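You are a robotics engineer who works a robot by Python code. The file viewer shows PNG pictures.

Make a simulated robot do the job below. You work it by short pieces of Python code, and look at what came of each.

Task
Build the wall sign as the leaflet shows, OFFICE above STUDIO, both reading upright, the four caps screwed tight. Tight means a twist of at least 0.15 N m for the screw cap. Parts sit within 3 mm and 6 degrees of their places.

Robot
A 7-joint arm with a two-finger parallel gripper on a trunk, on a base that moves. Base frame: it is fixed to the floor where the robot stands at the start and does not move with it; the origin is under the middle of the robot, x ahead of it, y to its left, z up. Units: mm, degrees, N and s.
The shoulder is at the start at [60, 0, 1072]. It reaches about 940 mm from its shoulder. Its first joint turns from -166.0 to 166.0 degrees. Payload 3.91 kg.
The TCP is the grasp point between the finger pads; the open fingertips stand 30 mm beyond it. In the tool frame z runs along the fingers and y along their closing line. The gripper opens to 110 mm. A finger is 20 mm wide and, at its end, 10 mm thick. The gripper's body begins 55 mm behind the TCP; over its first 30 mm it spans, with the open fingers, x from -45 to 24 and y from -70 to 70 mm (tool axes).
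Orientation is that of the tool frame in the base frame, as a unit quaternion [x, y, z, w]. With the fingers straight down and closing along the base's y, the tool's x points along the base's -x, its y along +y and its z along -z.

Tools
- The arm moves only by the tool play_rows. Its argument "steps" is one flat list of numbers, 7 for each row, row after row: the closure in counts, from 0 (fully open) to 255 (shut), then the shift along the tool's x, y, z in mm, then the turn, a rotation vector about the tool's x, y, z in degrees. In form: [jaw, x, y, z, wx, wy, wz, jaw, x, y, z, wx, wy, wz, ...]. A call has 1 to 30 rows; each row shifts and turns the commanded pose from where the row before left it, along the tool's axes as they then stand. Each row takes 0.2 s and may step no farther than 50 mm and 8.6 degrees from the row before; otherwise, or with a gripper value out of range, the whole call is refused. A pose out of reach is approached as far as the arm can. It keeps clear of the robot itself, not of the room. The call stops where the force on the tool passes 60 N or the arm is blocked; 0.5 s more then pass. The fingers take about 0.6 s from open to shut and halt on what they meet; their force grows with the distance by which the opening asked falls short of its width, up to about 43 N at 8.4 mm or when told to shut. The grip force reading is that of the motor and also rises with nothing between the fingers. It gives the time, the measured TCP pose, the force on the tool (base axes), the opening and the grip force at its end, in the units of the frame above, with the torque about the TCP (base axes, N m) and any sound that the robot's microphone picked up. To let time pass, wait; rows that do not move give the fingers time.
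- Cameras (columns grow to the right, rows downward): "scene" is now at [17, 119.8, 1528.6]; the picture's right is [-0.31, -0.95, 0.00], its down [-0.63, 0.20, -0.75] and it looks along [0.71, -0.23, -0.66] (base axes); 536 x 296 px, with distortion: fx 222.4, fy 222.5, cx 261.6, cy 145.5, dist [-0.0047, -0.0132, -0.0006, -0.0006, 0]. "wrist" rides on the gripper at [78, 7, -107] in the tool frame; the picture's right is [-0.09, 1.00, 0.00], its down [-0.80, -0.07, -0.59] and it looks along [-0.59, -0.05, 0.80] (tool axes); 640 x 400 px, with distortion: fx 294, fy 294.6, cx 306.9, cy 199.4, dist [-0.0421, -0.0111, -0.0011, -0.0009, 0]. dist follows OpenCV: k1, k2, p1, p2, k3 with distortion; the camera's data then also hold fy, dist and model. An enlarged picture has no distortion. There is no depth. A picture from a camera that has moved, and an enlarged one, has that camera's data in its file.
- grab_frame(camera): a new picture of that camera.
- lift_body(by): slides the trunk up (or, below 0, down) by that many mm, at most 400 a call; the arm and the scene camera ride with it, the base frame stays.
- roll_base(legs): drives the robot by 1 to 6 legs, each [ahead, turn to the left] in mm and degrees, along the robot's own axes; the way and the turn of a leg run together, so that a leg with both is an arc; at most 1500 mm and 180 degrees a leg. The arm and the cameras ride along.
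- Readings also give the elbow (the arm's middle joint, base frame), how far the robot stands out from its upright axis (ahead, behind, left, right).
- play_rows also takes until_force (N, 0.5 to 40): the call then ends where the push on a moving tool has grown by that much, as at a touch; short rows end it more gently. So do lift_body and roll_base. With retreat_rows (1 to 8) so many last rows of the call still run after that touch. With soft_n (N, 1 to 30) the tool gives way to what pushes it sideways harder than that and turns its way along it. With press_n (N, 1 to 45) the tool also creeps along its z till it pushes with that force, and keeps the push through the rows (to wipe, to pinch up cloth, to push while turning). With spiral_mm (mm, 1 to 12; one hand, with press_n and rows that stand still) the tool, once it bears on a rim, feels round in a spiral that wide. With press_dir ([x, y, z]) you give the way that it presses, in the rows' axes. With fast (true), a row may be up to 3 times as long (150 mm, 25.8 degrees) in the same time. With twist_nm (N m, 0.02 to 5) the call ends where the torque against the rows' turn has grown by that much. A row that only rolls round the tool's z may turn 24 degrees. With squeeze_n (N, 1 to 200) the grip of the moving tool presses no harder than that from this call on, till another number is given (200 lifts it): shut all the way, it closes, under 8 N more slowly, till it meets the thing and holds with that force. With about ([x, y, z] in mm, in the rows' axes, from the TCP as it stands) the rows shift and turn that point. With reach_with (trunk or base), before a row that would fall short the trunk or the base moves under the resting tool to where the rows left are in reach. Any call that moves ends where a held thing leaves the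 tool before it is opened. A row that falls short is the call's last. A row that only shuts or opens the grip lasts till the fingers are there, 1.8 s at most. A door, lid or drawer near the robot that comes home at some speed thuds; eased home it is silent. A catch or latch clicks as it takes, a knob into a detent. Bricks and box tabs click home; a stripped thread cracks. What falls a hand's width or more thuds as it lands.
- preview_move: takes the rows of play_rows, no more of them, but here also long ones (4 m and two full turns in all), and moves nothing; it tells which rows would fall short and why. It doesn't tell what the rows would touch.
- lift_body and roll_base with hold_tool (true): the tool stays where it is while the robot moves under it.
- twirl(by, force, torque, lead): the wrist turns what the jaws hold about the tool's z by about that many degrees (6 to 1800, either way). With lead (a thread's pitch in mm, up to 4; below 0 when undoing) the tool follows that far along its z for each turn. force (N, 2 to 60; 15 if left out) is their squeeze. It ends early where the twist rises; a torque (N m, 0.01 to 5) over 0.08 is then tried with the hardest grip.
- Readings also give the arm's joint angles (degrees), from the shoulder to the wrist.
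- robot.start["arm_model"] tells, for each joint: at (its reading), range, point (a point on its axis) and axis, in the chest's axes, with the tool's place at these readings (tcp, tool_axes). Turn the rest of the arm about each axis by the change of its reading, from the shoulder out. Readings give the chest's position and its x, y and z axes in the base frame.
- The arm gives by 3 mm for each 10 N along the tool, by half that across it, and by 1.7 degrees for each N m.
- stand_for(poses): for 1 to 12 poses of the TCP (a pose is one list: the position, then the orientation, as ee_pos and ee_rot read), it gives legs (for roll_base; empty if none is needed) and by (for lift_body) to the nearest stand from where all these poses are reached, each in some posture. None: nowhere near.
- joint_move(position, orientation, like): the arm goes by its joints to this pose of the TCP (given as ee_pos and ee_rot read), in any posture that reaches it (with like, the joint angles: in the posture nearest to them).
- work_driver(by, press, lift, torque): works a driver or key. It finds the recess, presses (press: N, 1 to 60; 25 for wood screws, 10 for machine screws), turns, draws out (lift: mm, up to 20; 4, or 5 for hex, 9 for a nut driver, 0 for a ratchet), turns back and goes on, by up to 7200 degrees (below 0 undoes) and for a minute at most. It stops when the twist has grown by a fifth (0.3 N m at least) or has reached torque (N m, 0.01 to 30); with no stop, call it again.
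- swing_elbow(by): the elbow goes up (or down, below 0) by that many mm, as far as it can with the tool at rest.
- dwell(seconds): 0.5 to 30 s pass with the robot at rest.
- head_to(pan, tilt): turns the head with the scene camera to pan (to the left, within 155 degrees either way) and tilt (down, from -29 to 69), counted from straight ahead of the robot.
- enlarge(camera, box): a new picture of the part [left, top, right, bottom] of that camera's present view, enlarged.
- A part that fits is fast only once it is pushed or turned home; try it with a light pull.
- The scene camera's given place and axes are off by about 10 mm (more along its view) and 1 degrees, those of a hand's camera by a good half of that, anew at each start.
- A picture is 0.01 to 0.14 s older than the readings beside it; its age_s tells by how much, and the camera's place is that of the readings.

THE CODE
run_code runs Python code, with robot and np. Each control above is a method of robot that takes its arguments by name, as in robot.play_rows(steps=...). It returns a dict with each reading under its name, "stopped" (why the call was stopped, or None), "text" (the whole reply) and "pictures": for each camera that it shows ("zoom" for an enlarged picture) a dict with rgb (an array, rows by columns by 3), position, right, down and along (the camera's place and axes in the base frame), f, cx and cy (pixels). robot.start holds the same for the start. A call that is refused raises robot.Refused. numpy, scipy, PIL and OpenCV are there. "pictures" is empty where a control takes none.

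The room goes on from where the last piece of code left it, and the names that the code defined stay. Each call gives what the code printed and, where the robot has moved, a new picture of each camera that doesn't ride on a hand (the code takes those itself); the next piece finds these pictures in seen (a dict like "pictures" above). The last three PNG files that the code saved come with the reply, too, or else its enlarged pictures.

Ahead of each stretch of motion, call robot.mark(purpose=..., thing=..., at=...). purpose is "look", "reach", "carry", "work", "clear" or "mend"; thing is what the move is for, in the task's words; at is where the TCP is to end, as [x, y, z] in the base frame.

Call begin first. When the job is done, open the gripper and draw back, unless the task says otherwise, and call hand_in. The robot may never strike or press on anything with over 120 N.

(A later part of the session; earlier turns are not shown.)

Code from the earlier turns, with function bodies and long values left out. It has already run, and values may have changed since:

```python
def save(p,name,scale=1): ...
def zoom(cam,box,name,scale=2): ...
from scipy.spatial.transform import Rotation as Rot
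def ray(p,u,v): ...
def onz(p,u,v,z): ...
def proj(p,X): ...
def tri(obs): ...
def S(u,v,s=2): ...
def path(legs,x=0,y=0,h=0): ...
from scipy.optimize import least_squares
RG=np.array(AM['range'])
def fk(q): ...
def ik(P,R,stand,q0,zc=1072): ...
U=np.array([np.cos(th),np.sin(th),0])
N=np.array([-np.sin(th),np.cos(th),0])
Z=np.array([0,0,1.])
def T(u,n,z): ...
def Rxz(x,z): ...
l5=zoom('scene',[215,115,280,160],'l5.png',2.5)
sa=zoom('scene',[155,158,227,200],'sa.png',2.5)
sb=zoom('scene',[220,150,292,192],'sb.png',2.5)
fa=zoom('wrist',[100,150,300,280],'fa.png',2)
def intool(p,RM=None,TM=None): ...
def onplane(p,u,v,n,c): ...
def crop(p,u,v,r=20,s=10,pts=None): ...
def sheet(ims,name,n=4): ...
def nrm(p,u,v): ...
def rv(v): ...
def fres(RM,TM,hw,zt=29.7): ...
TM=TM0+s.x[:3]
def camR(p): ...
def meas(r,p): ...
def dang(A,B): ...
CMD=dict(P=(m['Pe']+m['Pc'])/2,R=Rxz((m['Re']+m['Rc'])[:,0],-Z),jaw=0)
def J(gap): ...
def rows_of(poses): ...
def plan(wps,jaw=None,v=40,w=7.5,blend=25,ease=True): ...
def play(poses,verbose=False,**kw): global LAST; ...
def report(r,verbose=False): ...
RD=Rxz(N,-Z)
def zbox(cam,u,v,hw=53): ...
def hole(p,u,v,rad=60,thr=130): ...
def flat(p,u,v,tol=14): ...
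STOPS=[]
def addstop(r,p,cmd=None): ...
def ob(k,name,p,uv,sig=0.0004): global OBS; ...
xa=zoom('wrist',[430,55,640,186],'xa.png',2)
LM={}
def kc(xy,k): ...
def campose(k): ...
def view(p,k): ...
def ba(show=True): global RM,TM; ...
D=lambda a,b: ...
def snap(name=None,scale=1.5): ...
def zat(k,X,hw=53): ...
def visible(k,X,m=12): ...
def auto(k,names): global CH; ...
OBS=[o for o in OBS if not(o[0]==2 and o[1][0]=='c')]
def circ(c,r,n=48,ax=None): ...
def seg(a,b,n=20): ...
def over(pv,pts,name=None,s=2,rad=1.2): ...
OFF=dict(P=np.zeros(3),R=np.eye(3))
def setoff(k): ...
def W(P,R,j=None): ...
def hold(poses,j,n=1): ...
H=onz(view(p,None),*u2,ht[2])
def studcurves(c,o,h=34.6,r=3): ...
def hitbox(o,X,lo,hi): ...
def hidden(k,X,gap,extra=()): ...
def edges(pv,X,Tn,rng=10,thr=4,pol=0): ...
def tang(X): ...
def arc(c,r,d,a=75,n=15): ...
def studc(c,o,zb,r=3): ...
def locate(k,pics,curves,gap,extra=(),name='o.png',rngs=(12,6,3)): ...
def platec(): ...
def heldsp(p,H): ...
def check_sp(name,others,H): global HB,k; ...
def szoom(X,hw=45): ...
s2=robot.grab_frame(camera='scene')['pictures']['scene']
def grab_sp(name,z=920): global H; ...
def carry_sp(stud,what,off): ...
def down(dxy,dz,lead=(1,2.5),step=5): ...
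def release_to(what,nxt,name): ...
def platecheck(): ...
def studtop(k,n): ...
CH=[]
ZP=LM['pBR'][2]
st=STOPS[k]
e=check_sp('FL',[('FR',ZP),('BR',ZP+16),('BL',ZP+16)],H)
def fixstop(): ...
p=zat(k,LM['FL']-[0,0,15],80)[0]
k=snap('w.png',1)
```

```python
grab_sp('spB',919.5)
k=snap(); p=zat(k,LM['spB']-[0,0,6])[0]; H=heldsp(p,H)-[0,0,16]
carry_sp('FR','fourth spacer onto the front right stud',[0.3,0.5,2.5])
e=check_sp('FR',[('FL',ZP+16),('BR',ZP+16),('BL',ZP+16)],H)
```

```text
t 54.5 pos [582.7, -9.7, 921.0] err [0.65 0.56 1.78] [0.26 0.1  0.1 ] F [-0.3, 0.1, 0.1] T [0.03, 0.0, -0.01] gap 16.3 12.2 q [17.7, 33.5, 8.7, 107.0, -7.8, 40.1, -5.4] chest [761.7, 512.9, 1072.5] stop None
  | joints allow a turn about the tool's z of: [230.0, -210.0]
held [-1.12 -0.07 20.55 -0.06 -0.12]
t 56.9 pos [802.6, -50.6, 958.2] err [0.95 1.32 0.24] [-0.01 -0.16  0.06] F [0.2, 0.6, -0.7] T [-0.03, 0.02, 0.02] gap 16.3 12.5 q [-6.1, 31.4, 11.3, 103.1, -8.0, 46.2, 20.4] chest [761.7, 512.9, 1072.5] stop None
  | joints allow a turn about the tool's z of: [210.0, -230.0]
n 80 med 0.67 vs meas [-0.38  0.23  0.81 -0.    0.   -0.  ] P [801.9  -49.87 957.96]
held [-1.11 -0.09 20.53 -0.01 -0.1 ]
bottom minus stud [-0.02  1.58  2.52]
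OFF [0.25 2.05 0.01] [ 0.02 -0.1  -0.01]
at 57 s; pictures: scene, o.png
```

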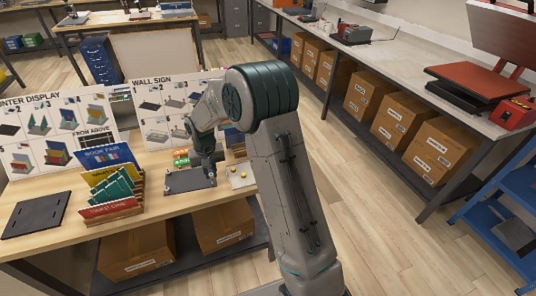

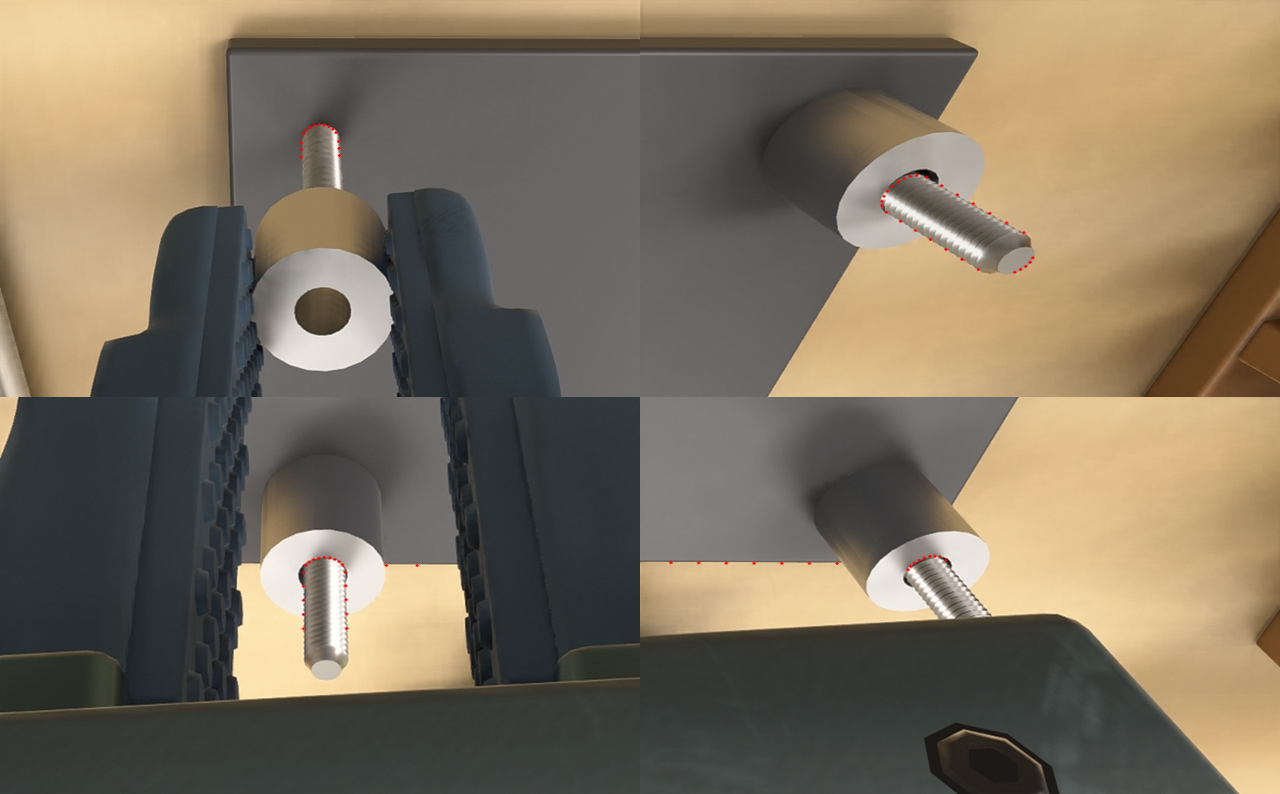

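```python
r=play(plan([(CMD['P']-e+[0,0.35,1.0],None)],v=8))
e=check_sp('FR',[('FL',ZP+16),('BR',ZP+16)],H)
r=play(down(-e+[0,0.1,0],e[2]+LM['FR'][2]-ZP-0.8,lead=(0.3,1.8)),until_force=5); fixstop()
k=snap(); p=zat(k,LM['FR']-[0,0,15],80)[0]; save(p,'o.png',1)
```

```text
t 57.5 pos [802.9, -52.4, 956.3] err [ 1.23  0.76 -0.14] [-0.1  -0.24  0.06] F [0.9, 0.1, -0.1] T [-0.03, -0.06, -0.02] gap 16.3 12.4 q [-6.1, 31.7, 11.3, 102.8, -8.0, 46.2, 20.4] chest [761.7, 512.9, 1072.5] stop None
  | joints allow a turn about the tool's z of: [210.0, -230.0]
n 69 med 0.73 vs meas [-0.17  1.13  0.25 -0.01 -0.02 -0.02] P [801.89 -51.27 956.01]
held [-1.16 -0.09 20.66  0.03 -0.1 ]
bottom minus stud [0.03 0.1  0.44]
OFF [ 0.22  1.89 -0.43] [-0.04 -0.21  0.05]
t 59.8 pos [801.7, -53.0, 923.8] err [0.06 0.16 1.64] [-0.01 -0.16  0.06] F [-0.4, -0.3, 0.0] T [0.03, 0.0, -0.01] gap 16.0 12.0 q [-6.7, 35.0, 10.5, 103.8, -8.8, 42.0, 20.9] chest [761.7, 512.9, 1072.5] stop None
  | joints allow a turn about the tool's z of: [210.0, -230.0]
at 60 s; pictures: scene, o.png
```

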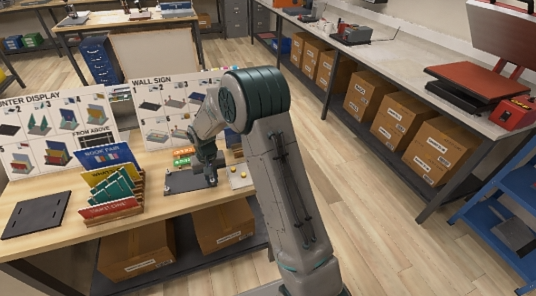

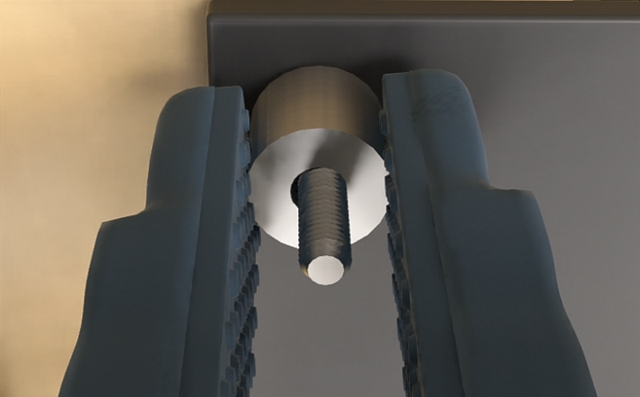

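```python
v5=view(l5,'s'); va=view(fa,0)
print('blue BR',tri([(v5,*S(999,409,2.5)),(va,*S(1068,494))]),'hole',tri([(v5,*S(954,144,2.5)),(va,*S(1082,716))]))
print('blue bottom left',tri([(v5,*S(330,558,2.5)),(view(STOPS[4]['pic'],4),*S(441,481))]),'cover',tri([(v5,*S(370,678,2.5)),(view(STOPS[4]['pic'],4),*S(408,387))]))
pb=onplane(view(xa,1),*S(215,157),[1,0,0],LM['pFR'][0]); print('base bottom',pb,LM['pFR'])
Ub=LM['FL']-LM['FR']+LM['BL']-LM['BR']; Ub[2]=0; Ub/=np.linalg.norm(Ub); Nb=np.cross(Z,Ub); Cb=(LM['FL']+LM['FR']+LM['BL']+LM['BR'])/4; print(Ub,Cb,np.degrees(np.arctan2(Ub[1],Ub[0])))
print('base bottom2',onplane(view(sa,'s'),*S(1129,500,2.5),Nb,Nb@LM['pFR']),onplane(view(sa,'s'),*S(200,676,2.5),Nb,Nb@LM['pFR']))
ZT=879
ed=[onz(view(sb,'s'),*S(1279,508,2.5),ZT),onz(view(sb,'s'),*S(480,733,2.5),ZT),onz(view(sa,'s'),*S(1100,733,2.5),ZT),onz(view(sa,'s'),*S(1339,672,2.5),ZT)]
print(ed,[(e_-Cb)@N for e_ in ed])
for zb in (884,885):
  a=onz(v5,*S(330,558,2.5),zb); b=onz(v5,*S(999,409,2.5),zb); n=np.cross(b-a,Z); n/=np.linalg.norm(n)
  print('blue',a,b,np.linalg.norm(a-b),n,[onplane(v5,*S(*q,2.5),n,n@a) for q in [(286,231),(1009,87),(348,266),(954,144),(421,262),(891,166)]])
Rpl=Rxz(Ub,-Nb); stand=[762,512.5,-99.1]
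for back in (0,30):
  for q3 in (10,40):
    q,err=ik(Cb+(70+back)*Nb-[0,0,14],Rpl,stand,np.array([-10,60,q3,130,0,-90,80.])); pts=fk(q)[2]@Rot.from_euler('z',stand[2],degrees=True).as_matrix().T+[762,512.5,1072]
    print(q,err,pts[3],proj(view(s2,'s'),pts[3]),proj(view(s2,'s'),Cb))
```

```text
blue BR (array([ 503.24, -172.71,  889.16]), [0.0, 0.0]) hole (array([ 517.41, -176.01,  982.94]), [0.0, 0.0])
blue bottom left (array([ 690.17, -200.33,  889.38]), [0.1, 0.1]) cover (array([ 696.58, -155.03,  887.9 ]), [0.3, 0.3])
base bottom [790.88 -34.81 880.36] [790.88 -35.44 884.25]
[ 0.97 -0.23  0.  ] [ 870.1  -110.12  918.93] -13.536253267047991
base bottom2 [791.33 -35.55 878.48] [974.81 -79.72 878.7 ]
[array([528.05,  59.72, 879.  ]), array([709.37,  33.88, 879.  ]), array([815.87,  17.86, 879.  ]), array([767.59,  26.25, 879.  ])] [np.float64(120.27167050209418), np.float64(120.07698494976516), np.float64(119.12812558456649), np.float64(120.67367553975558)]
blue [ 688.65 -205.84  884.  ] [ 500.27 -177.98  884.  ] 190.42658884505454 [ 0.15  0.99 -0.  ] [array([ 688.54, -205.82,  994.28]), array([ 500.35, -177.99,  994.21]), array([ 674.55, -203.75,  979.7 ]), array([ 515.11, -180.17,  979.42]), array([ 656.34, -201.06,  976.31]), array([ 532.32, -182.72,  976.43])]
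blue [ 688.94 -204.78  885.  ] [ 500.85 -176.97  885.  ] 190.13867155057608 [ 0.15  0.99 -0.  ] [array([ 688.83, -204.77,  995.12]), array([ 500.93, -176.98,  995.05]), array([ 674.87, -202.7 ,  980.56]), array([ 515.67, -179.16,  980.27]), array([ 656.68, -200.01,  977.18]), array([ 532.86, -181.7 ,  977.29])]
[ -16.81   59.93   24.84  128.58   33.28 -106.9    75.52] 0.0016575450782889353 [ 814.61  112.54 1232.86] [[208.66 138.76]] [[188.77 173.27]]
[  -8.3    64.16   33.77  128.58   26.81 -111.53   67.06] 0.0012983353039269722 [ 768.46   97.35 1209.48] [[227.19 136.84]] [[188.77 173.27]]
[ -17.97   60.83   26.77  131.93   35.75 -111.58   76.9 ] 0.001824582922986364 [ 822.96  111.85 1227.88] [[205.19 141.46]] [[188.77 173.27]]
[ -12.3    63.7    32.53  131.93   31.31 -115.     71.29] 0.001956795597395336 [ 792.51  100.23 1211.98] [[217.72 139.76]] [[188.77 173.27]]
at 60 s; pictures: none, as the robot has not moved
```

```python
Rch=Rot.from_euler('z',stand[2],degrees=True).as_matrix(); Pch=np.array([762,512.5,1072.4])
def fkw(q): 
    p,R,pts=fk(np.array(q,float)); return Rch@p+Pch,Rch@R,pts@Rch.T+Pch
def ik3(P,R,q0,q3):
    def f(q):
        p,r,_=fkw(q); return np.r_[p-P,200*Rot.from_matrix(r.T@R).as_rotvec(),q[2]-q3]
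    s=least_squares(f,np.clip(q0,RG[:,0]+1,RG[:,1]-1),bounds=(RG[:,0],RG[:,1])); return s.x,np.linalg.norm(s.fun)
def clear_view(q):
    pts=fkw(q)[2]; o=campose('s')[0]; arm=np.vstack([seg(pts[1],pts[3],30),seg(pts[3],pts[4],10),seg(pts[4],pts[5],20)]); out=[]
    for n in ('FL','FR','BL','BR'):
        d=LM[n]-o; d/=np.linalg.norm(d); out.append(round(np.min(np.linalg.norm(np.cross(arm-o,d),axis=1))))
    return out
q=np.array([-30,60,0,130,50,-90,80.])
for q3 in (0,-15,-30,-45,-60,-75):
    for back,up in ((0,0),(30,0),(0,130)):
        q,err=ik3(Cb+(70+back)*Nb+[0,0,up-14],Rpl,q,q3); print(q3,back,up,q.round(0),round(err,1),fkw(q)[2][3].round(0),clear_view(q))
Rpk=Rxz(-U,-Z)
for z in (1014,1130):
    q,err=ik3(np.array([597,-191,z]),Rpk,np.array([10,45,10,70,0,60,-90.]),10); print(q,err)
```

```text
0 0 0 [-41.  55.   0. 129.  45. -93.  93.] 0.0 [ 928.  168. 1257.] [11, 50, 11, 69]
0 30 0 [-44.  55.   0. 132.  49. -95.  96.] 0.0 [ 946.  180. 1257.] [6, 65, 29, 85]
0 0 130 [-41.  33.   0. 135.  46. -82.  82.] 0.0 [ 878.  249. 1370.] [8, 5, 1, 11]
-15 0 0 [-55.  57. -15. 129.  50. -83. 102.] 0.0 [ 989.  211. 1248.] [54, 103, 78, 124]
-15 30 0 [-59.  57. -15. 132.  54. -84. 104.] 0.0 [1006.  229. 1248.] [73, 118, 97, 139]
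-15 0 130 [-54.  34. -15. 135.  47. -76.  87.] 0.0 [ 918.  274. 1367.] [9, 36, 6, 48]
-30 0 0 [-70.  62. -30. 129.  54. -72. 111.] 0.0 [1049.  263. 1221.] [125, 160, 150, 183]
-30 30 0 [-74.  62. -30. 132.  57. -72. 112.] 0.0 [1063.  287. 1219.] [144, 175, 169, 197]
-30 0 130 [-67.  37. -30. 135.  48. -69.  94.] 0.0 [ 961.  302. 1355.] [38, 76, 54, 90]
-45 0 0 [-84.  72. -45. 129.  56. -57. 122.] 0.0 [1102.  329. 1162.] [181, 206, 222, 246]
-45 30 0 [-89.  73. -45. 132.  59. -56. 123.] 0.0 [1113.  361. 1158.] [206, 227, 247, 259]
-45 0 130 [-80.  44. -45. 135.  48. -61. 102.] 0.0 [1010.  336. 1329.] [82, 127, 111, 143]
-60 0 0 [-97.  90. -60. 129.  53. -38. 140.] 0.0 [1131.  409. 1054.] [191, 206, 234, 250]
-60 30 0 [-103.   92.  -60.  132.   55.  -35.  142.] 0.0 [1133.  449. 1041.] [212, 227, 255, 270]
-60 0 130 [-92.  55. -60. 135.  46. -50. 114.] 0.0 [1068.  379. 1273.] [102, 137, 140, 170]
-75 0 0 [-106.  109.  -70.  128.   34.  -22.  172.] 4.6 [1110.  460.  940.] [191, 206, 234, 250]
-75 30 0 [-111.  109.  -69.  132.   35.  -20.  172.] 6.4 [1108.  495.  939.] [212, 227, 254, 270]
-75 0 130 [-101.   75.  -75.  135.   34.  -34.  141.] 0.0 [1123.  427. 1160.] [103, 137, 141, 170]
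[  9.11  50.77  10.    56.56  -8.08  73.26 -91.46] 2.4789427408152025e-13
[  7.93  49.77  10.    39.34  -7.63  91.31 -92.66] 2.5555090446377483e-13
at 60 s; pictures: none, as the robot has not moved
```

```python
Rtf=rv([0,-5.5,0]); ttf=np.array([0,0,17.])+Rtf@[10,0,54.2]
Xb=np.array([503.24-690.17,-172.71+200.33,0]); Xb/=np.linalg.norm(Xb); RB=Rxz(Xb,-Z); PB=np.array([596.7,-186.5,889.2+54.2])-4.5*RB[:,1]
Rg=RB@Rtf.T; Pg=PB-Rg@ttf; print(Pg,Rg.T)
P=CMD['P']; robot.mark(purpose='clear',thing='fourth spacer',at=[round(P[0]),round(P[1]),975])
play(hold([],J(24)))
OFF.update(P=np.array([0.3,1.0,0.5]),R=rv([0,-0.15,0.05]))
robot.mark(purpose='reach',thing='blue plate',at=list(np.round(Pg)))
ps=plan([([P[0],P[1],985],CMD['R']),([745,-90,1062],rv([0,0,35])@RD),W(Pg-50*Rg[:,2],Rg),W(Pg-22*Rg[:,2],Rg)],v=38,w=8,blend=22); print(len(ps))
r=play(ps)
k=snap('w.png',2); save(szoom(PB+[0,0,20],50),'s.png',2)
```

```text
[ 607.55 -192.65 1014.52] [[-0.98  0.15  0.1 ]
 [ 0.15  0.99  0.  ]
 [-0.09  0.01 -1.  ]]
t 60.3 pos [801.8, -53.1, 923.7] err [0.16 0.06 1.54] [-0.01 -0.16  0.06] F [-1.1, -0.6, 0.1] T [0.01, -0.03, 0.01] gap 24.3 0.0 q [-6.7, 35.0, 10.5, 103.8, -8.8, 42.0, 21.0] chest [761.7, 512.9, 1072.5] stop None
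  | mean force: [-0.22, -0.36, -0.18]
  | joints allow a turn about the tool's z of: [210.0, -230.0]
16
t 64.0 pos [609.8, -193.1, 1037.0] err [0.47 0.86 1.08] [-0.04  0.1   0.07] F [-0.6, -0.3, 0.2] T [-0.02, -0.02, 0.01] gap 24.3 0.0 q [13.2, 51.2, 26.1, 55.4, -26.3, 78.0, -80.9] chest [761.6, 512.8, 1072.1] stop None
  | joints allow a turn about the tool's z of: [280.0, -100.0]
at 64 s; pictures: scene, w.png, s.png
```

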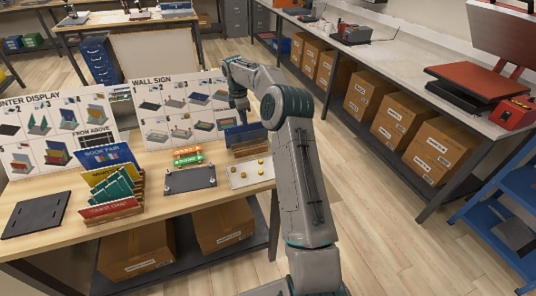

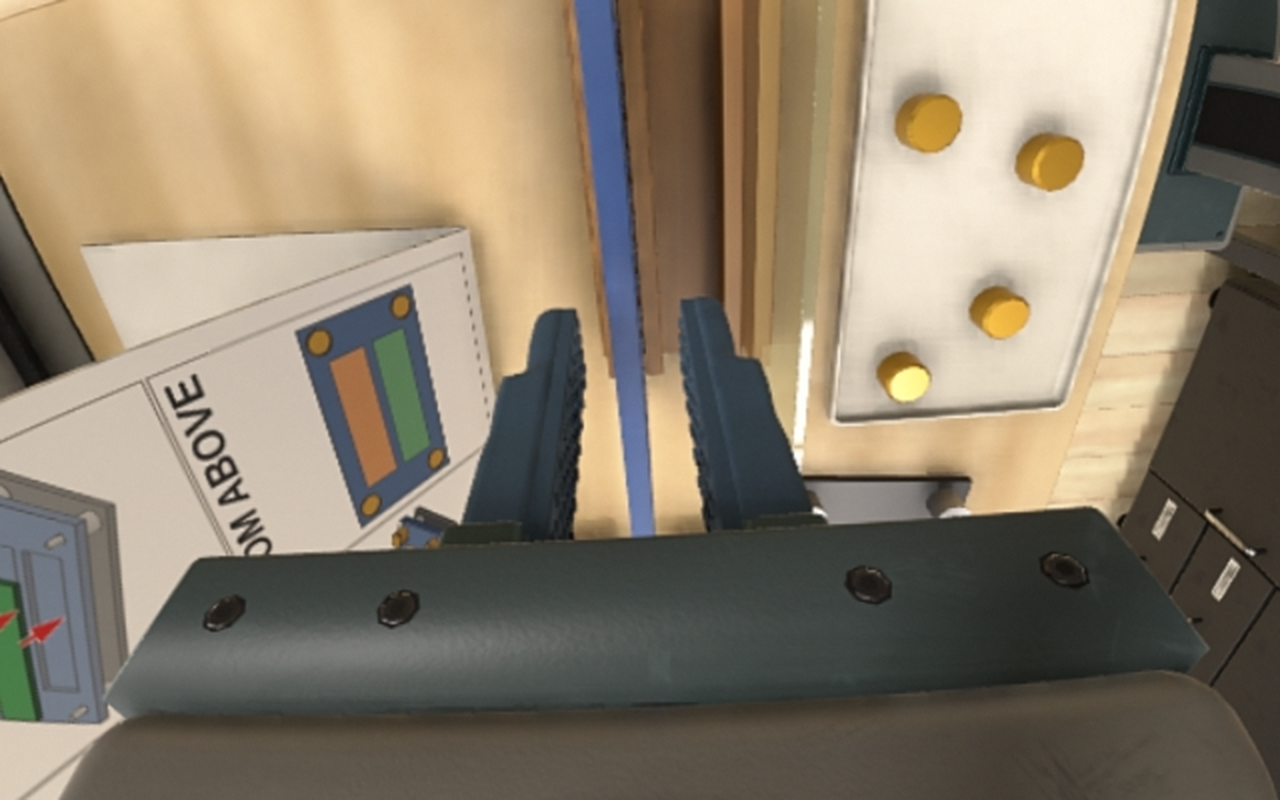

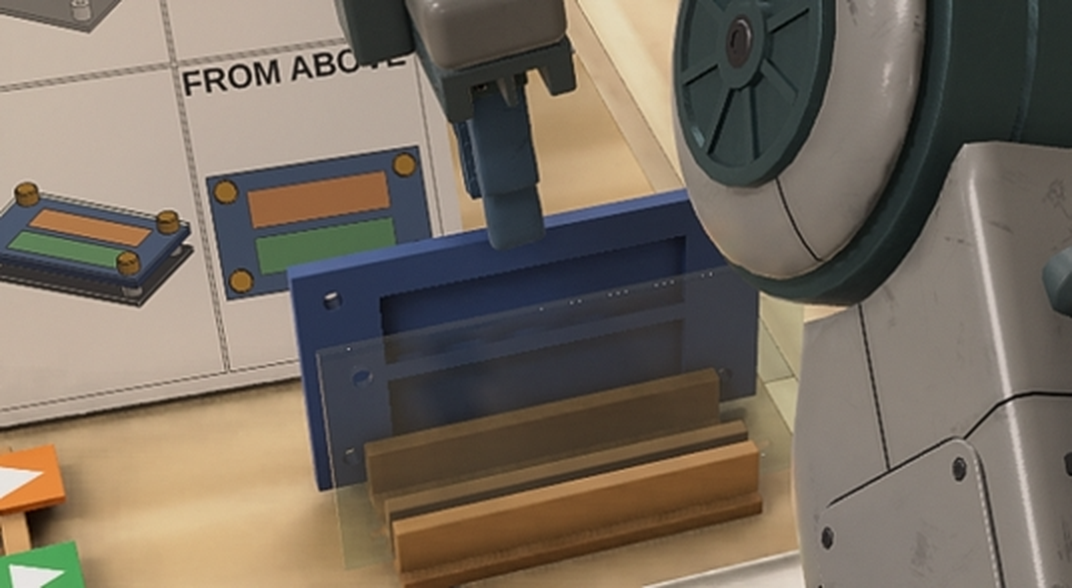

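```python
def poly(c,r,ph,n=12,m=3):
    t=np.radians(ph)+np.arange(n+1)*2*np.pi/n; V=np.array(c)+r*np.stack([np.cos(t),np.sin(t),0*t],1)
    return [seg(V[i],V[i+1],m+2)[1:-1] for i in range(n)]
def fitmodel(model,x,views,rngs=(8,4,2),prior=None,mask=None,thr=4):
    x=np.array(x,float)
    for rng in rngs:
        E=[]
        for j,pv in enumerate(views):
            cs=model(x,j); X=np.vstack(cs); uv,n,ok=edges(pv,X,np.vstack([tang(c) for c in cs]),rng,thr)
            if mask: ok&=~mask(X,j)
            E.append((uv,n,ok))
        def f(y):
            e=[((proj(pv,np.vstack(model(y,j)))-E[j][0])*E[j][1]).sum(1)[E[j][2]]/.4 for j,pv in enumerate(views)]
            return np.concatenate(e+([prior(y)] if prior else []))
        s=least_squares(f,x,loss='cauchy' if rng==rngs[-1] else 'soft_l1'); x=s.x
    return x,round(float(np.median(np.abs(s.fun)))*.4,2),len(s.fun)
def capfit(pv,c):
    x,_,_=fitmodel(lambda x,j:[circ([x[0],x[1],c[2]],9.2)],c[:2],[pv],(10,6))
    best=min((fitmodel(lambda x,j:poly([x[0],x[1],c[2]],x[2],x[3]),[x[0],x[1],9.3,ph],[pv],(4,3,2)) for ph in (0,10,20)),key=lambda a:a[1])
    return best
CH=[]; ims=[]
for n in ('cA','cB','cC','cD'):
    p,uv=zat(k,LM[n],53); pv=view(p,k); x,med,_=capfit(pv,LM[n]); print(n,x,x[:2]-LM[n][:2],med)
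    ob(k,n,p,proj(pv,[x[0],x[1],LM[n][2]])[0],0.0005); ims.append(over(pv,poly([x[0],x[1],LM[n][2]],x[2],x[3]),s=1,rad=.8)[50:350,170:470])
sheet(ims,'ch.png',4); ba(False); setoff(k); KH=k
hs=szoom(PB+[10,0,10],45); hw=zbox('wrist',315,150,190); save(hw,'hw.png',2)
```

```text
cA [620.54 -17.31   9.57  14.23] [ 0.85 -1.57] 0.2
cB [594.44 -67.77   9.84   6.52] [ 0.87 -1.09] 0.27
cC [685.43 -33.98   9.51  -8.26] [ 0.55 -1.52] 0.17
cD [709.97 -78.5    9.48   9.48] [ 0.45 -1.38] 0.05
rms 0.44 finger 0.48 TM [  76.12    3.96 -100.59] rot [0.42 0.24 0.33] k% [-0.16 -0.18 -0.23] scene [ 6.58 13.41 16.68  0.74 -0.01 -0.41  0.26]
outliers []
OFF [-0.73  1.07  1.45] [0.   0.17 0.11]
at 64 s; pictures: ch.png, hw.png
```

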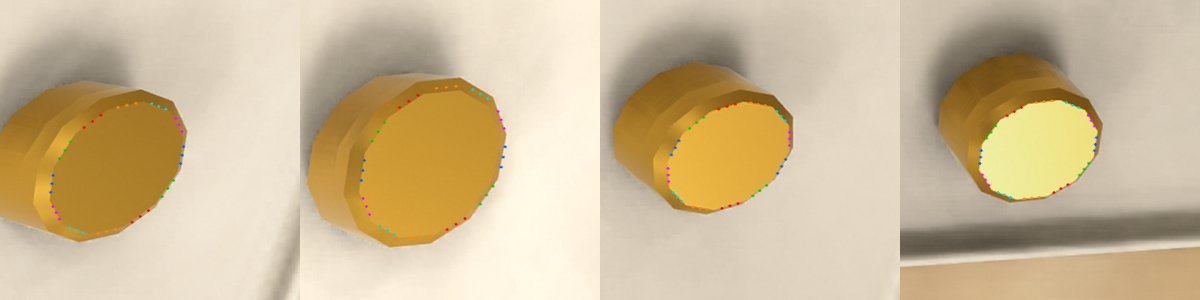

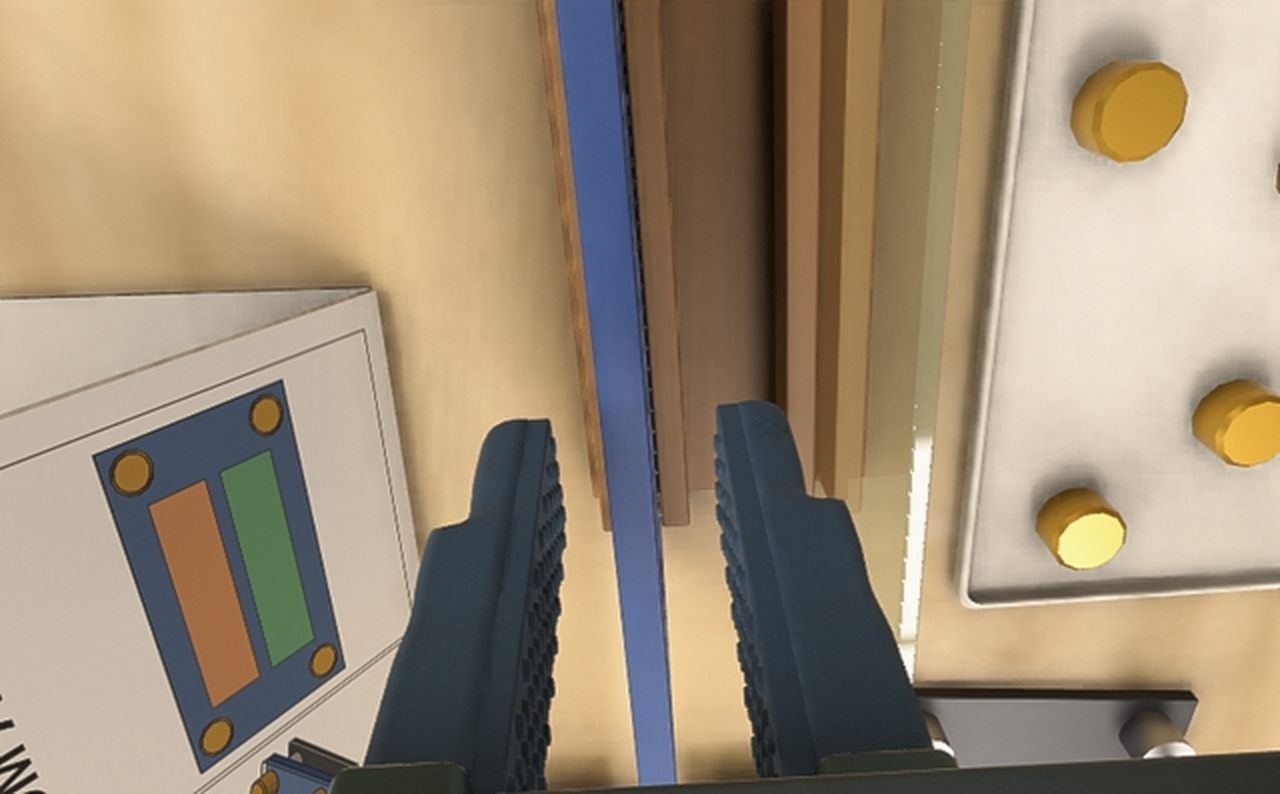

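```python
OBS=[o for o in OBS if not(o[0]==k and o[1]=='cB')]; ba(False); setoff(k)
XZ=(np.array([1.,0,0]),np.array([0,0,1.]))
def tf(cs,P,R): return [c@R.T+P for c in cs]
def bluem(x,j):
    P=PB+x[:3]; R=rv([0,0,x[3]])@RB@rv([x[4],0,0]); a,b,t,rh,pa,pb_=x[5:11]; h=t/2
    if j==0:
        cs=[seg([-a+2,-h,-b],[-25,-h,-b]),seg([20,-h,-b],[a-2,-h,-b]),seg([-a+2,h,-b],[-25,h,-b]),seg([20,h,-b],[a-2,h,-b]),seg([a,h,-b+2],[a,h,b-2]),seg([-a,-h,-b+2],[-a,-h,b-2]),seg([a-14,h,b],[a-1,h,b],6),seg([-a+1,h,b],[-a+6,h,b],4)]
        cs+=[circ([sx*79.95,h,-39.95],rh,20,XZ) for sx in (1,-1)]+[seg([-pa+2,h,-pb_],[-30,h,-pb_],10),seg([15,h,-pb_],[pa-2,h,-pb_],10),seg([-pa,h,-pb_+2],[-pa,h,-20],8),seg([pa,h,-pb_+2],[pa,h,-20],8)]
    else: cs=[seg([-50,-h,-b],[50,-h,-b],40),seg([-50,h,-b],[50,h,-b],40)]
    return tf(cs,P,R)
views=[view(l5,'s'),view(hw,k)]
x,med,n=fitmodel(bluem,[0,0,0,0,0,94.4,54.2,8.5,3.6,62.5,36.8],views,(8,5,3,2),prior=lambda y:np.r_[y[4]/0.5,(y[5]-y[6]-40.1)/0.1]); print(x,med,n); XB=x
over(views[0],bluem(x,0),'o.png',s=2.5,rad=1); over(views[1],bluem(x,1),'w.png',s=1.5,rad=1);
```

```text
rms 0.44 finger 0.48 TM [  76.14    3.97 -100.57] rot [0.43 0.26 0.33] k% [-0.17 -0.17 -0.17] scene [ 6.76 13.56 16.58  0.73 -0.   -0.41  0.26]
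outliers []
OFF [-0.77  1.12  1.41] [-0.01  0.18  0.1 ]
[ 1.53  2.86  2.9   0.05 -5.2  93.68 50.73  9.22  0.81 61.55 34.95] 0.23 288
at 64 s; pictures: o.png, w.png
```

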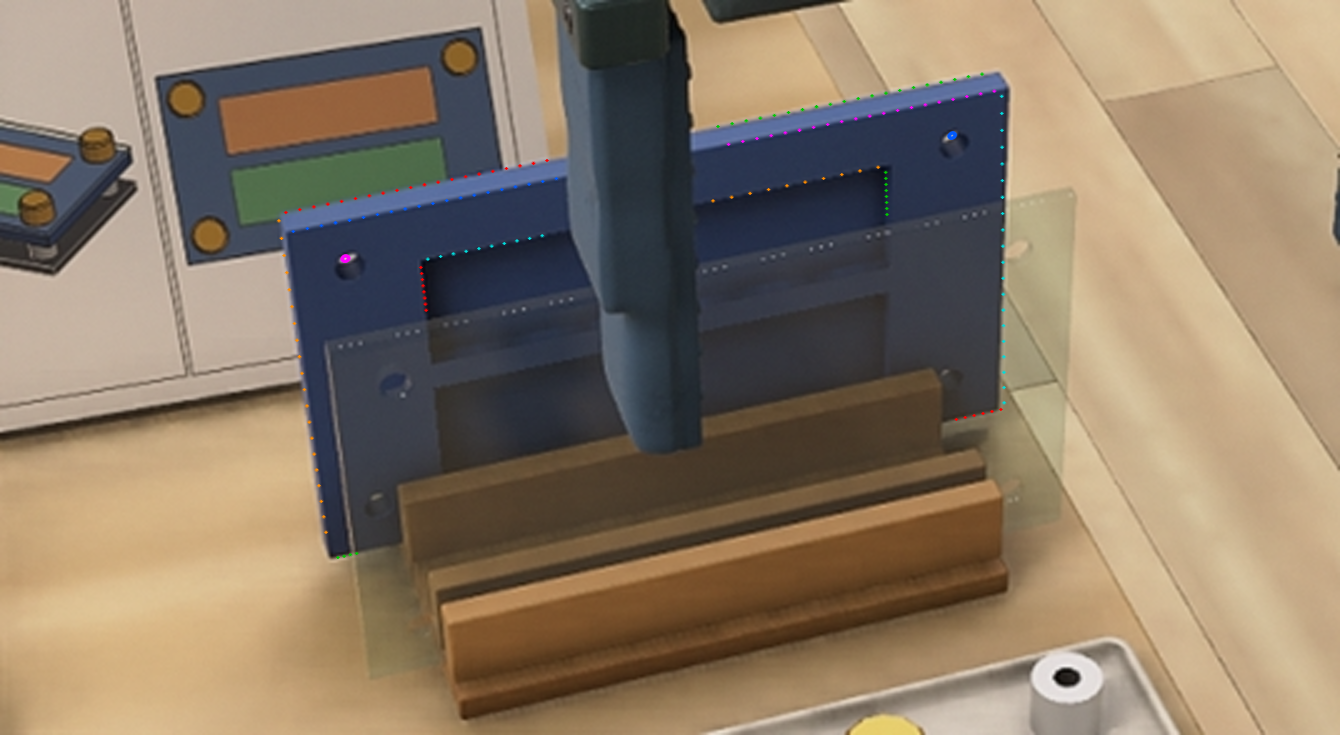

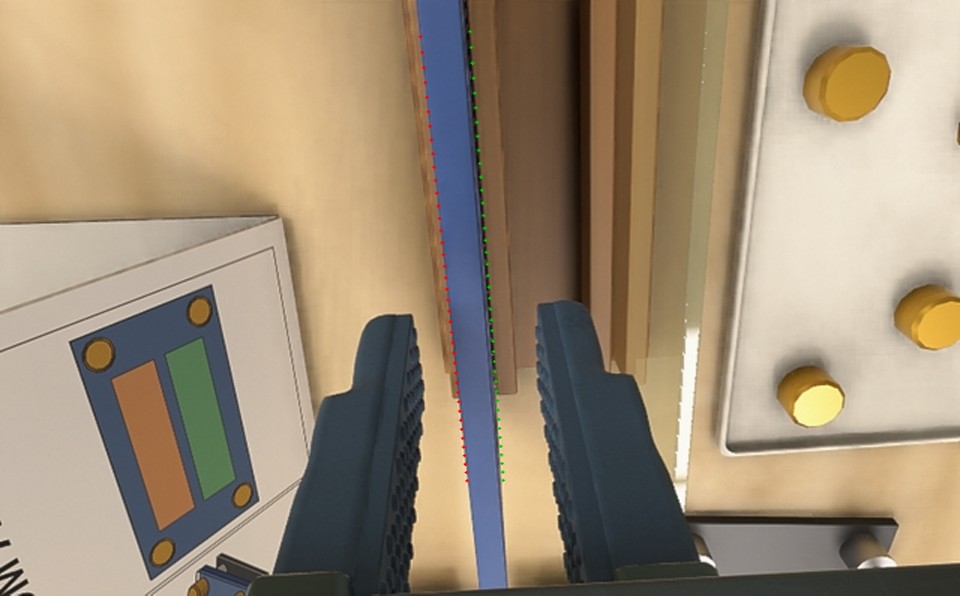

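```python
def bluepts(x):
    P=PB+x[:3]; R=rv([0,0,x[3]])@RB@rv([x[4],0,0]); a,b,t,pa,p1,p2=x[5:11]; h=t/2
    L=np.array([[-a,h,-b],[a,h,-b],[-a,h,b],[a,h,b],[-a,-h,-b],[a,-h,-b],[-79.95,h,-39.95],[79.95,h,-39.95],[-79.95,h,39.95],[-pa,h,-p1],[pa,h,-p1],[-pa,h,-p2],[pa,h,-p2],[-pa,h,p2],[pa,h,p2]])
    return L@R.T+P,P,R
UV=np.array([S(*a,2.5) for a in [(286,231),(1009,87),(330,558),(999,409),(281,215),(999,72),(349,266),(954,144),(377,504),(421,262),(891,166),(432,363),(889,268),(435,389),(889,293)]])
def f(x):
    X,P,R=bluepts(x); e=list((proj(views[0],X)-UV).ravel()/.4)
    for a,sg in (((556,0),-1),((638,783),-1),((612,0),1),((674,782),1)):
        Y=R.T@(onplane(views[1],*S(*a),R[:,2],R[:,2]@P-x[6])-P); e.append((Y[1]-sg*x[7]/2)/.15)
    return np.array(e+[(x[5]-x[6]-40.1)/.15])
s=least_squares(f,[0,0,0,0,0,94.4,54.2,8,62.5,36.8,4]); x=s.x; print(x,s.fun)
X,PB1,RB1=bluepts(x); BLU=x.copy(); print(PB1,X[:4])
def box(a,b,t,n=30):
    h=t/2; return [seg([-a,y,-b],[a,y,-b],n) for y in (h,-h)]+[seg([-a,y,b],[a,y,b],n) for y in (h,-h)]+[seg([sx*a,y,-b],[sx*a,y,b],n*2//3) for y in (h,-h) for sx in (1,-1)]
hl=lambda r,y:[circ([sx*79.95,y,sz*39.95],r,16,XZ) for sx in (1,-1) for sz in (1,-1)]
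sheet([crop(l5,*proj(views[0],X[i])[0],r=15,s=10,pts=proj(views[0],np.vstack(tf(hl(3.75,x[7]/2),PB1,RB1)))) for i in (6,7,8)]+[crop(l5,*S(395,384,2.5),r=15,s=10)],'ch.png',4)
over(views[1],tf(box(*x[5:8]),PB1,RB1),'w.png',s=1.5,rad=1);
```

```text
[-0.74 -1.96 -2.01  0.   -0.19 94.75 54.68  7.52 62.24 37.22  4.31] [-0.2   1.04 -0.47  0.77  0.39  0.21 -0.15  0.29 -1.52 -0.61 -0.52 -0.2   1.72  1.18 -0.14  0.78  2.9   1.08  0.   -0.32 -1.48  0.31 -0.31 -0.56
  0.18 -1.97 -0.59 -0.94  0.09 -1.58 -0.7   0.13 -0.46  0.72 -0.19]
[ 595.3  -192.92  941.39] [[ 689.56 -203.22  996.08]
 [ 502.09 -175.53  996.08]
 [ 689.61 -202.87  886.72]
 [ 502.15 -175.17  886.72]]
at 64 s; pictures: ch.png, w.png
```

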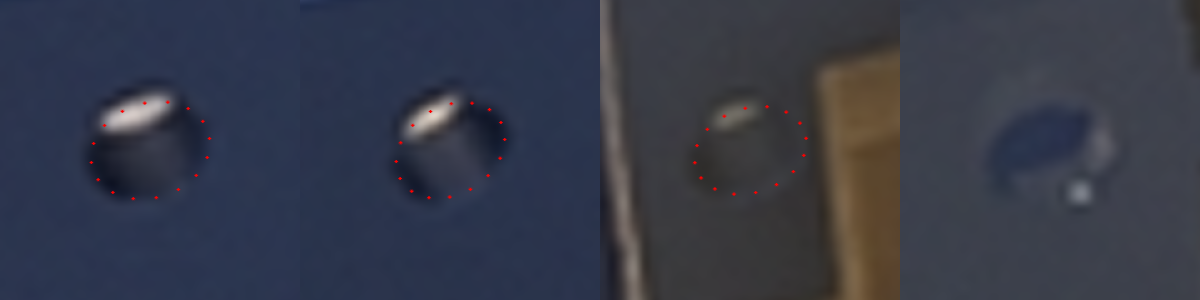

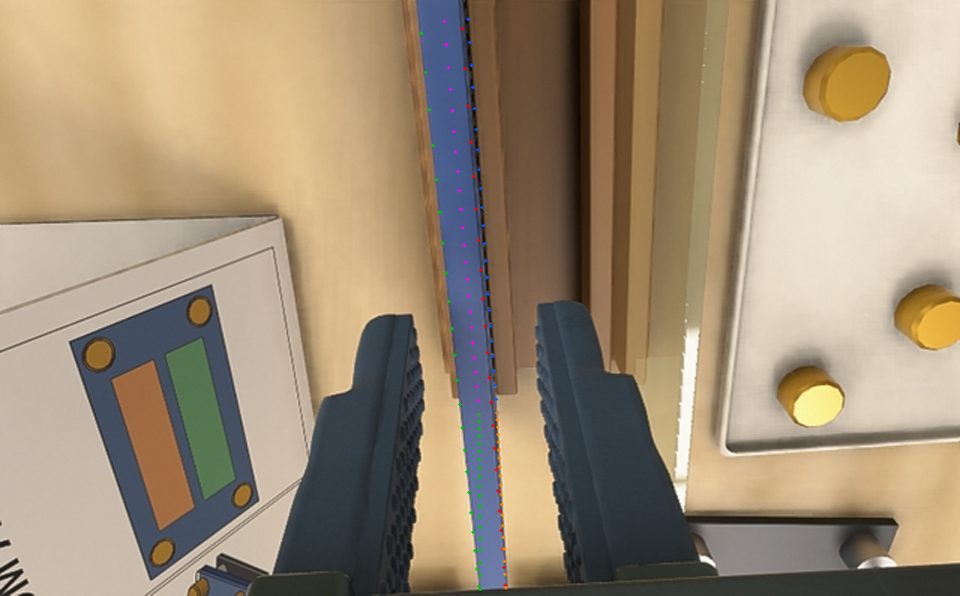

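```python
ttf=np.array([0,0,16.5])+Rtf@[10,0,54.6]; Rg=RB1@Rtf.T; Pg=PB1-Rg@ttf; print(Pg)
robot.mark(purpose='reach',thing='blue plate',at=list(np.round(Pg)))
r=play(hold(plan([W(Pg,Rg)],v=20),255),squeeze_n=200)
k=snap('w.png',1.5)
CAPPH={'cA':14.2,'cC':-8.3,'cD':9.5}
def capobs(k,names):
    ims=[]
    for n in names:
        if not visible(k,LM[n],30) or hidden(k,circ(LM[n],10,8),LAST['finger_gap']).any(): continue
        p,uv=zat(k,LM[n],60); pv=view(p,k); x,med,_=capfit(pv,LM[n]); print(n,x[2:],x[:2]-LM[n][:2],med)
        if abs(x[2]-9.5)<0.13: ob(k,n,p,proj(pv,[x[0],x[1],LM[n][2]])[0],0.0005)
capobs(k,['cA','cB','cC','cD']); ba(False); setoff(k); st=STOPS[k]
tH=st['R'].T@(PB1-st['P']); RH=st['R'].T@RB1; print(tH,ttf,dang(RH,Rtf))
qa,_=ik3(Pg+[0,0,125],Rg,np.array(r['joint angles']),r['joint angles'][2]); Rpl=Rxz(Ub,-Nb)@RH.T; Ppl=np.array([Cb[0],Cb[1],ZP+20])-Rpl@tH
qb,_=ik3(Ppl+[0,0,100],Rpl,np.array([-72,48,-38,132,52,-67,106.]),-40); print(qa,qb,Ppl)
cor=np.array([[sx*94.5,0,sz*54.5] for sz in (-1,1) for sx in (1,-1)])@RH.T+tH
for t in np.linspace(0,1,11):
    p,R,pts=fkw(qa+(qb-qa)*t); print(round(t,1),p.round(0),(cor@R.T+p).round(0).tolist(),pts[3].round(0))
```

```text
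[ 606.73 -194.84 1012.41]
t 65.5 pos [607.8, -195.6, 1012.3] err [0.31 0.36 1.3 ] [-0.02  0.21  0.11] F [-1.4, -0.3, 0.1] T [0.02, -0.06, -0.01] gap 7.1 42.9 q [13.3, 52.8, 25.6, 56.4, -26.5, 75.9, -80.7] chest [761.6, 512.9, 1072.1] stop None
  | joints allow a turn about the tool's z of: [280.0, -100.0]
cA [ 9.5  14.75] [ 1.01 -1.76] 0.12
cB [9.49 6.58] [ 1.05 -0.98] 0.14
cC [ 9.51 21.72] [ 0.97 -1.6 ] 0.06
cD [9.49 9.73] [ 0.91 -1.51] 0.03
rms 0.45 finger 0.49 TM [  76.02    3.84 -100.62] rot [0.39 0.25 0.29] k% [-0.12 -0.18 -0.28] scene [ 6.41 13.31 17.02  0.76 -0.03 -0.4   0.27]
outliers []
OFF [-0.43  0.98  1.44] [0.13 0.28 0.13]
[ 4.92 -0.05 71.88] [ 4.72  0.   71.81] [ 0.12 -0.12  0.04]
[ 10.05  51.63  25.6   37.05 -25.35  94.57 -86.04] [-73.    46.93 -40.   138.08  39.09 -69.77 109.78] [875.13 -38.25 904.18]
0.0 [ 607. -195. 1137.] [[501.0, -179.0, 1121.0], [688.0, -207.0, 1121.0], [502.0, -179.0, 1012.0], [689.0, -207.0, 1012.0]] [ 663.  147. 1282.]
0.1 [ 701. -234. 1076.] [[601.0, -201.0, 1052.0], [779.0, -263.0, 1065.0], [604.0, -215.0, 944.0], [782.0, -277.0, 957.0]] [ 705.  138. 1283.]
0.2 [ 789. -248. 1017.] [[702.0, -196.0, 980.0], [859.0, -295.0, 1018.0], [710.0, -224.0, 875.0], [867.0, -323.0, 912.0]] [ 747.  136. 1285.]
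0.3 [ 863. -243.  964.] [[798.0, -175.0, 911.0], [916.0, -307.0, 978.0], [811.0, -215.0, 811.0], [929.0, -347.0, 877.0]] [ 788.  139. 1287.]
0.4 [ 917. -226.  920.] [[884.0, -148.0, 854.0], [946.0, -301.0, 947.0], [897.0, -200.0, 759.0], [960.0, -353.0, 852.0]] [ 828.  148. 1289.]
0.5 [ 949. -204.  890.] [[953.0, -128.0, 813.0], [949.0, -280.0, 925.0], [964.0, -192.0, 726.0], [960.0, -344.0, 838.0]] [ 867.  163. 1292.]
0.6 [ 959. -178.  874.] [[1000.0, -119.0, 794.0], [929.0, -245.0, 915.0], [1004.0, -195.0, 717.0], [934.0, -322.0, 838.0]] [ 903.  182. 1295.]
0.7 [ 951. -152.  878.] [[1021.0, -120.0, 802.0], [895.0, -200.0, 919.0], [1017.0, -208.0, 738.0], [891.0, -288.0, 854.0]] [ 936.  206. 1299.]
0.8 [ 930. -122.  901.] [[1019.0, -124.0, 841.0], [857.0, -147.0, 935.0], [1006.0, -221.0, 794.0], [843.0, -244.0, 888.0]] [ 964.  234. 1303.]
0.9 [902. -85. 945.] [[1000.0, -115.0, 911.0], [820.0, -91.0, 964.0], [979.0, -218.0, 886.0], [799.0, -195.0, 938.0]] [ 989.  266. 1307.]
1.0 [ 875.  -38. 1004.] [[975.0, -79.0, 1004.0], [791.0, -35.0, 1004.0], [949.0, -185.0, 1004.0], [765.0, -141.0, 1004.0]] [1009.  301. 1311.]
at 66 s; pictures: scene, w.png
```

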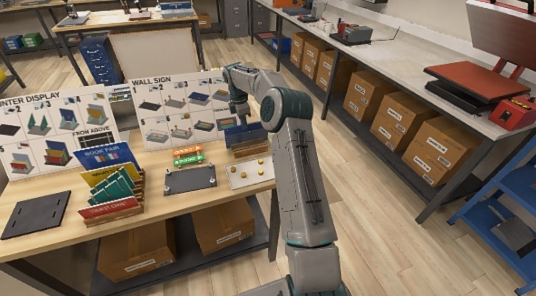

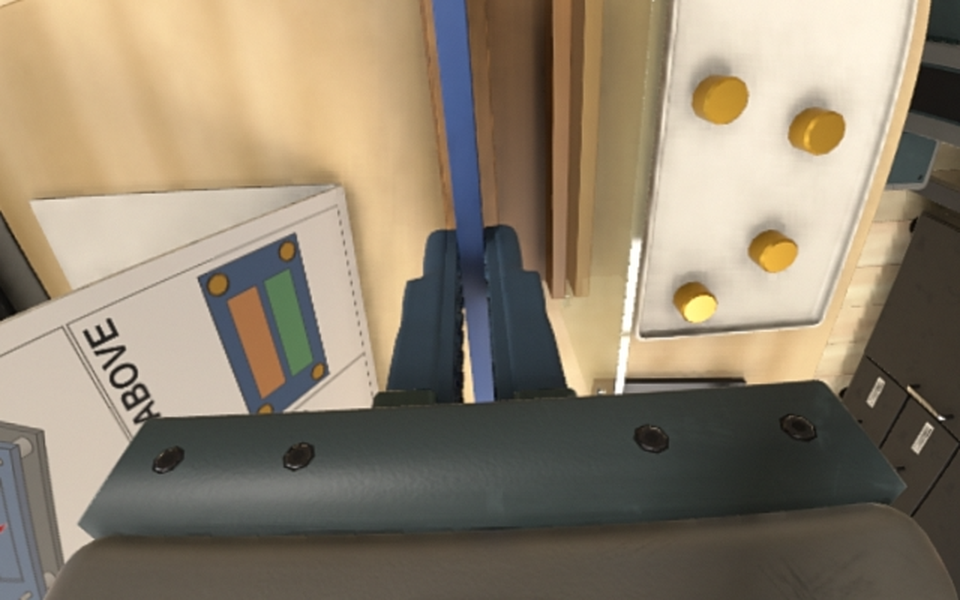

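```python
def sweep(qa,qb):
    for t in np.linspace(0,1,11):
        p,R,pts=fkw(qa+(qb-qa)*t); print(round(t,1),p.round(0),(cor@R.T+p).round(0).tolist(),pts[3].round(0),(p+R@TM).round(0))
qb,_=ik3(Ppl+[0,0,70],Rpl,np.array([-73,47,-40,138,-141,70,-70.]),-40); print(qa,qb); sweep(qa,qb); print(clear_view(qb))
```

```text
[ 10.05  51.63  25.6   37.05 -25.35  94.57 -86.04] [ -73.75   53.67  -40.    136.76 -139.02   70.39  -65.25]
0.0 [ 607. -195. 1137.] [[501.0, -179.0, 1121.0], [688.0, -207.0, 1121.0], [502.0, -179.0, 1012.0], [689.0, -207.0, 1012.0]] [ 663.  147. 1282.] [ 542. -182. 1245.]
0.1 [ 637. -189. 1085.] [[530.0, -185.0, 1100.0], [711.0, -189.0, 1045.0], [499.0, -171.0, 996.0], [680.0, -175.0, 941.0]] [ 705.  136. 1279.] [ 605. -198. 1206.]
0.2 [ 660. -180. 1050.] [[563.0, -194.0, 1094.0], [719.0, -165.0, 991.0], [502.0, -176.0, 1006.0], [658.0, -147.0, 903.0]] [ 747.  131. 1277.] [ 667. -204. 1173.]
0.3 [ 683. -172. 1029.] [[606.0, -207.0, 1096.0], [719.0, -143.0, 960.0], [520.0, -196.0, 1030.0], [634.0, -132.0, 893.0]] [ 790.  132. 1276.] [ 727. -202. 1144.]
0.4 [ 707. -166. 1020.] [[659.0, -219.0, 1100.0], [718.0, -126.0, 946.0], [558.0, -224.0, 1058.0], [617.0, -131.0, 904.0]] [ 832.  139. 1274.] [ 785. -190. 1116.]
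0.5 [ 737. -160. 1016.] [[722.0, -227.0, 1099.0], [721.0, -116.0, 946.0], [618.0, -253.0, 1080.0], [616.0, -142.0, 927.0]] [ 874.  152. 1273.] [ 839. -170. 1089.]
0.6 [ 770. -151. 1012.] [[789.0, -224.0, 1089.0], [730.0, -108.0, 953.0], [692.0, -274.0, 1089.0], [633.0, -158.0, 953.0]] [ 913.  170. 1273.] [ 886. -141. 1062.]
0.7 [ 805. -137. 1007.] [[854.0, -209.0, 1070.0], [745.0, -100.0, 962.0], [772.0, -280.0, 1081.0], [663.0, -170.0, 973.0]] [ 949.  194. 1273.] [ 923. -103. 1037.]
0.8 [ 837. -113.  999.] [[911.0, -179.0, 1042.0], [763.0, -86.0, 969.0], [848.0, -267.0, 1057.0], [701.0, -174.0, 983.0]] [ 982.  223. 1273.] [ 949.  -57. 1013.]
0.9 [861. -80. 987.] [[952.0, -135.0, 1009.0], [780.0, -65.0, 973.0], [909.0, -235.0, 1019.0], [737.0, -165.0, 983.0]] [1010.  256. 1273.] [963.  -6. 993.]
1.0 [875. -38. 974.] [[975.0, -79.0, 974.0], [791.0, -35.0, 974.0], [949.0, -185.0, 974.0], [765.0, -141.0, 974.0]] [1034.  293. 1274.] [964.  51. 978.]
[99, 144, 130, 164]
at 66 s; pictures: none, as the robot has not moved
```

```python
def flipR(R0,R1,t):
    v=Rot.from_matrix(R1@R0.T).as_rotvec(); a=np.linalg.norm(v); alt=v*(a-2*np.pi)/a
    v=min((v,alt),key=lambda w:(Rot.from_rotvec(w/2).as_matrix()@R0)[:,2]@U); return Rot.from_rotvec(v*t).as_matrix()@R0
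OFF0=dict(OFF)
wps=[W(Pg+[0,0,135],Rg),W([720,-120,1175],flipR(Rg,Rpl,.3)),W([845,-55,1110],flipR(Rg,Rpl,.7)),W(Ppl+[0,0,115],Rpl)]
ps=plan(wps,v=28,w=7,blend=30); print(len(ps))
edge=np.vstack(box(94.5,54.5,8))@RH.T+tH
cov=np.vstack([seg([696,-156,z],[510,-128,z],40) for z in np.linspace(887,998,12)])
q=np.array(LAST['joint angles'])
for i,(P_,R_,_) in enumerate(ps):
    q,err=ik(P_,R_,stand,q); X=edge@R_.T+P_
    if i%2==0 or i==len(ps)-1: print(i,P_.round(0),q.round(0),round(err,1),'lowest',X[:,2].min().round(),'ymin',X[:,1].min().round(),'cover',np.linalg.norm(X[:,None]-cov[None],axis=2).min().round())
print(robot.preview_move(steps=rows_of(ps[1::2]+[ps[-1]]))['text'])
```

```text
33
0 [ 607. -196. 1020.] [ 13.  53.  26.  55. -26.  77. -81.] 0.0 lowest 894.0 ymin -212.0 cover 48.0
2 [ 607. -196. 1065.] [ 13.  51.  26.  50. -26.  83. -83.] 0.0 lowest 939.0 ymin -212.0 cover 48.0
4 [ 607. -196. 1119.] [ 11.  51.  26.  41. -26.  91. -85.] 0.0 lowest 993.0 ymin -212.0 cover 48.0
6 [ 622. -186. 1150.] [  9.  48.  26.  43. -29.  93. -88.] 0.0 lowest 1018.0 ymin -195.0 cover 36.0
8 [ 651. -167. 1157.] [  6.  41.  25.  55. -36.  89. -90.] 0.0 lowest 1015.0 ymin -182.0 cover 18.0
10 [ 680. -148. 1164.] [  2.  36.  24.  66. -43.  86. -91.] 0.0 lowest 1016.0 ymin -181.0 cover 32.0
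12 [ 709. -129. 1171.] [ -2.  31.  24.  75. -51.  84. -93.] 0.0 lowest 1022.0 ymin -185.0 cover 54.0
14 [ 735. -113. 1166.] [ -6.  28.  24.  84. -59.  82. -93.] 0.0 lowest 1021.0 ymin -192.0 cover 64.0
16 [ 759. -101. 1153.] [-10.  27.  24.  93. -68.  81. -92.] 0.0 lowest 1017.0 ymin -202.0 cover 67.0
18 [ 783.  -88. 1141.] [-13.  26.  24. 101. -77.  80. -92.] 0.0 lowest 1017.0 ymin -209.0 cover 70.0
20 [ 807.  -76. 1128.] [-17.  26.  24. 108. -86.  81. -91.] 0.0 lowest 1021.0 ymin -214.0 cover 72.0
22 [ 831.  -63. 1116.] [-20.  26.  24. 115. -95.  82. -92.] 0.0 lowest 1027.0 ymin -215.0 cover 78.0
24 [ 848.  -54. 1099.] [ -22.   27.   23.  121. -104.   84.  -92.] 0.0 lowest 1030.0 ymin -214.0 cover 77.0
26 [ 856.  -50. 1076.] [ -23.   29.   21.  128. -115.   85.  -93.] 0.0 lowest 1027.0 ymin -213.0 cover 67.0
28 [ 864.  -46. 1053.] [ -24.   32.   18.  133. -127.   87.  -95.] 0.0 lowest 1023.0 ymin -206.0 cover 60.0
30 [ 872.  -41. 1029.] [ -25.   35.   15.  137. -140.   88.  -97.] 0.0 lowest 1017.0 ymin -194.0 cover 65.0
32 [ 876.  -39. 1018.] [ -25.   36.   13.  138. -146.   89.  -99.] 0.0 lowest 1013.0 ymin -186.0 cover 73.0
every row is in reach
at 66 s; pictures: scene
```

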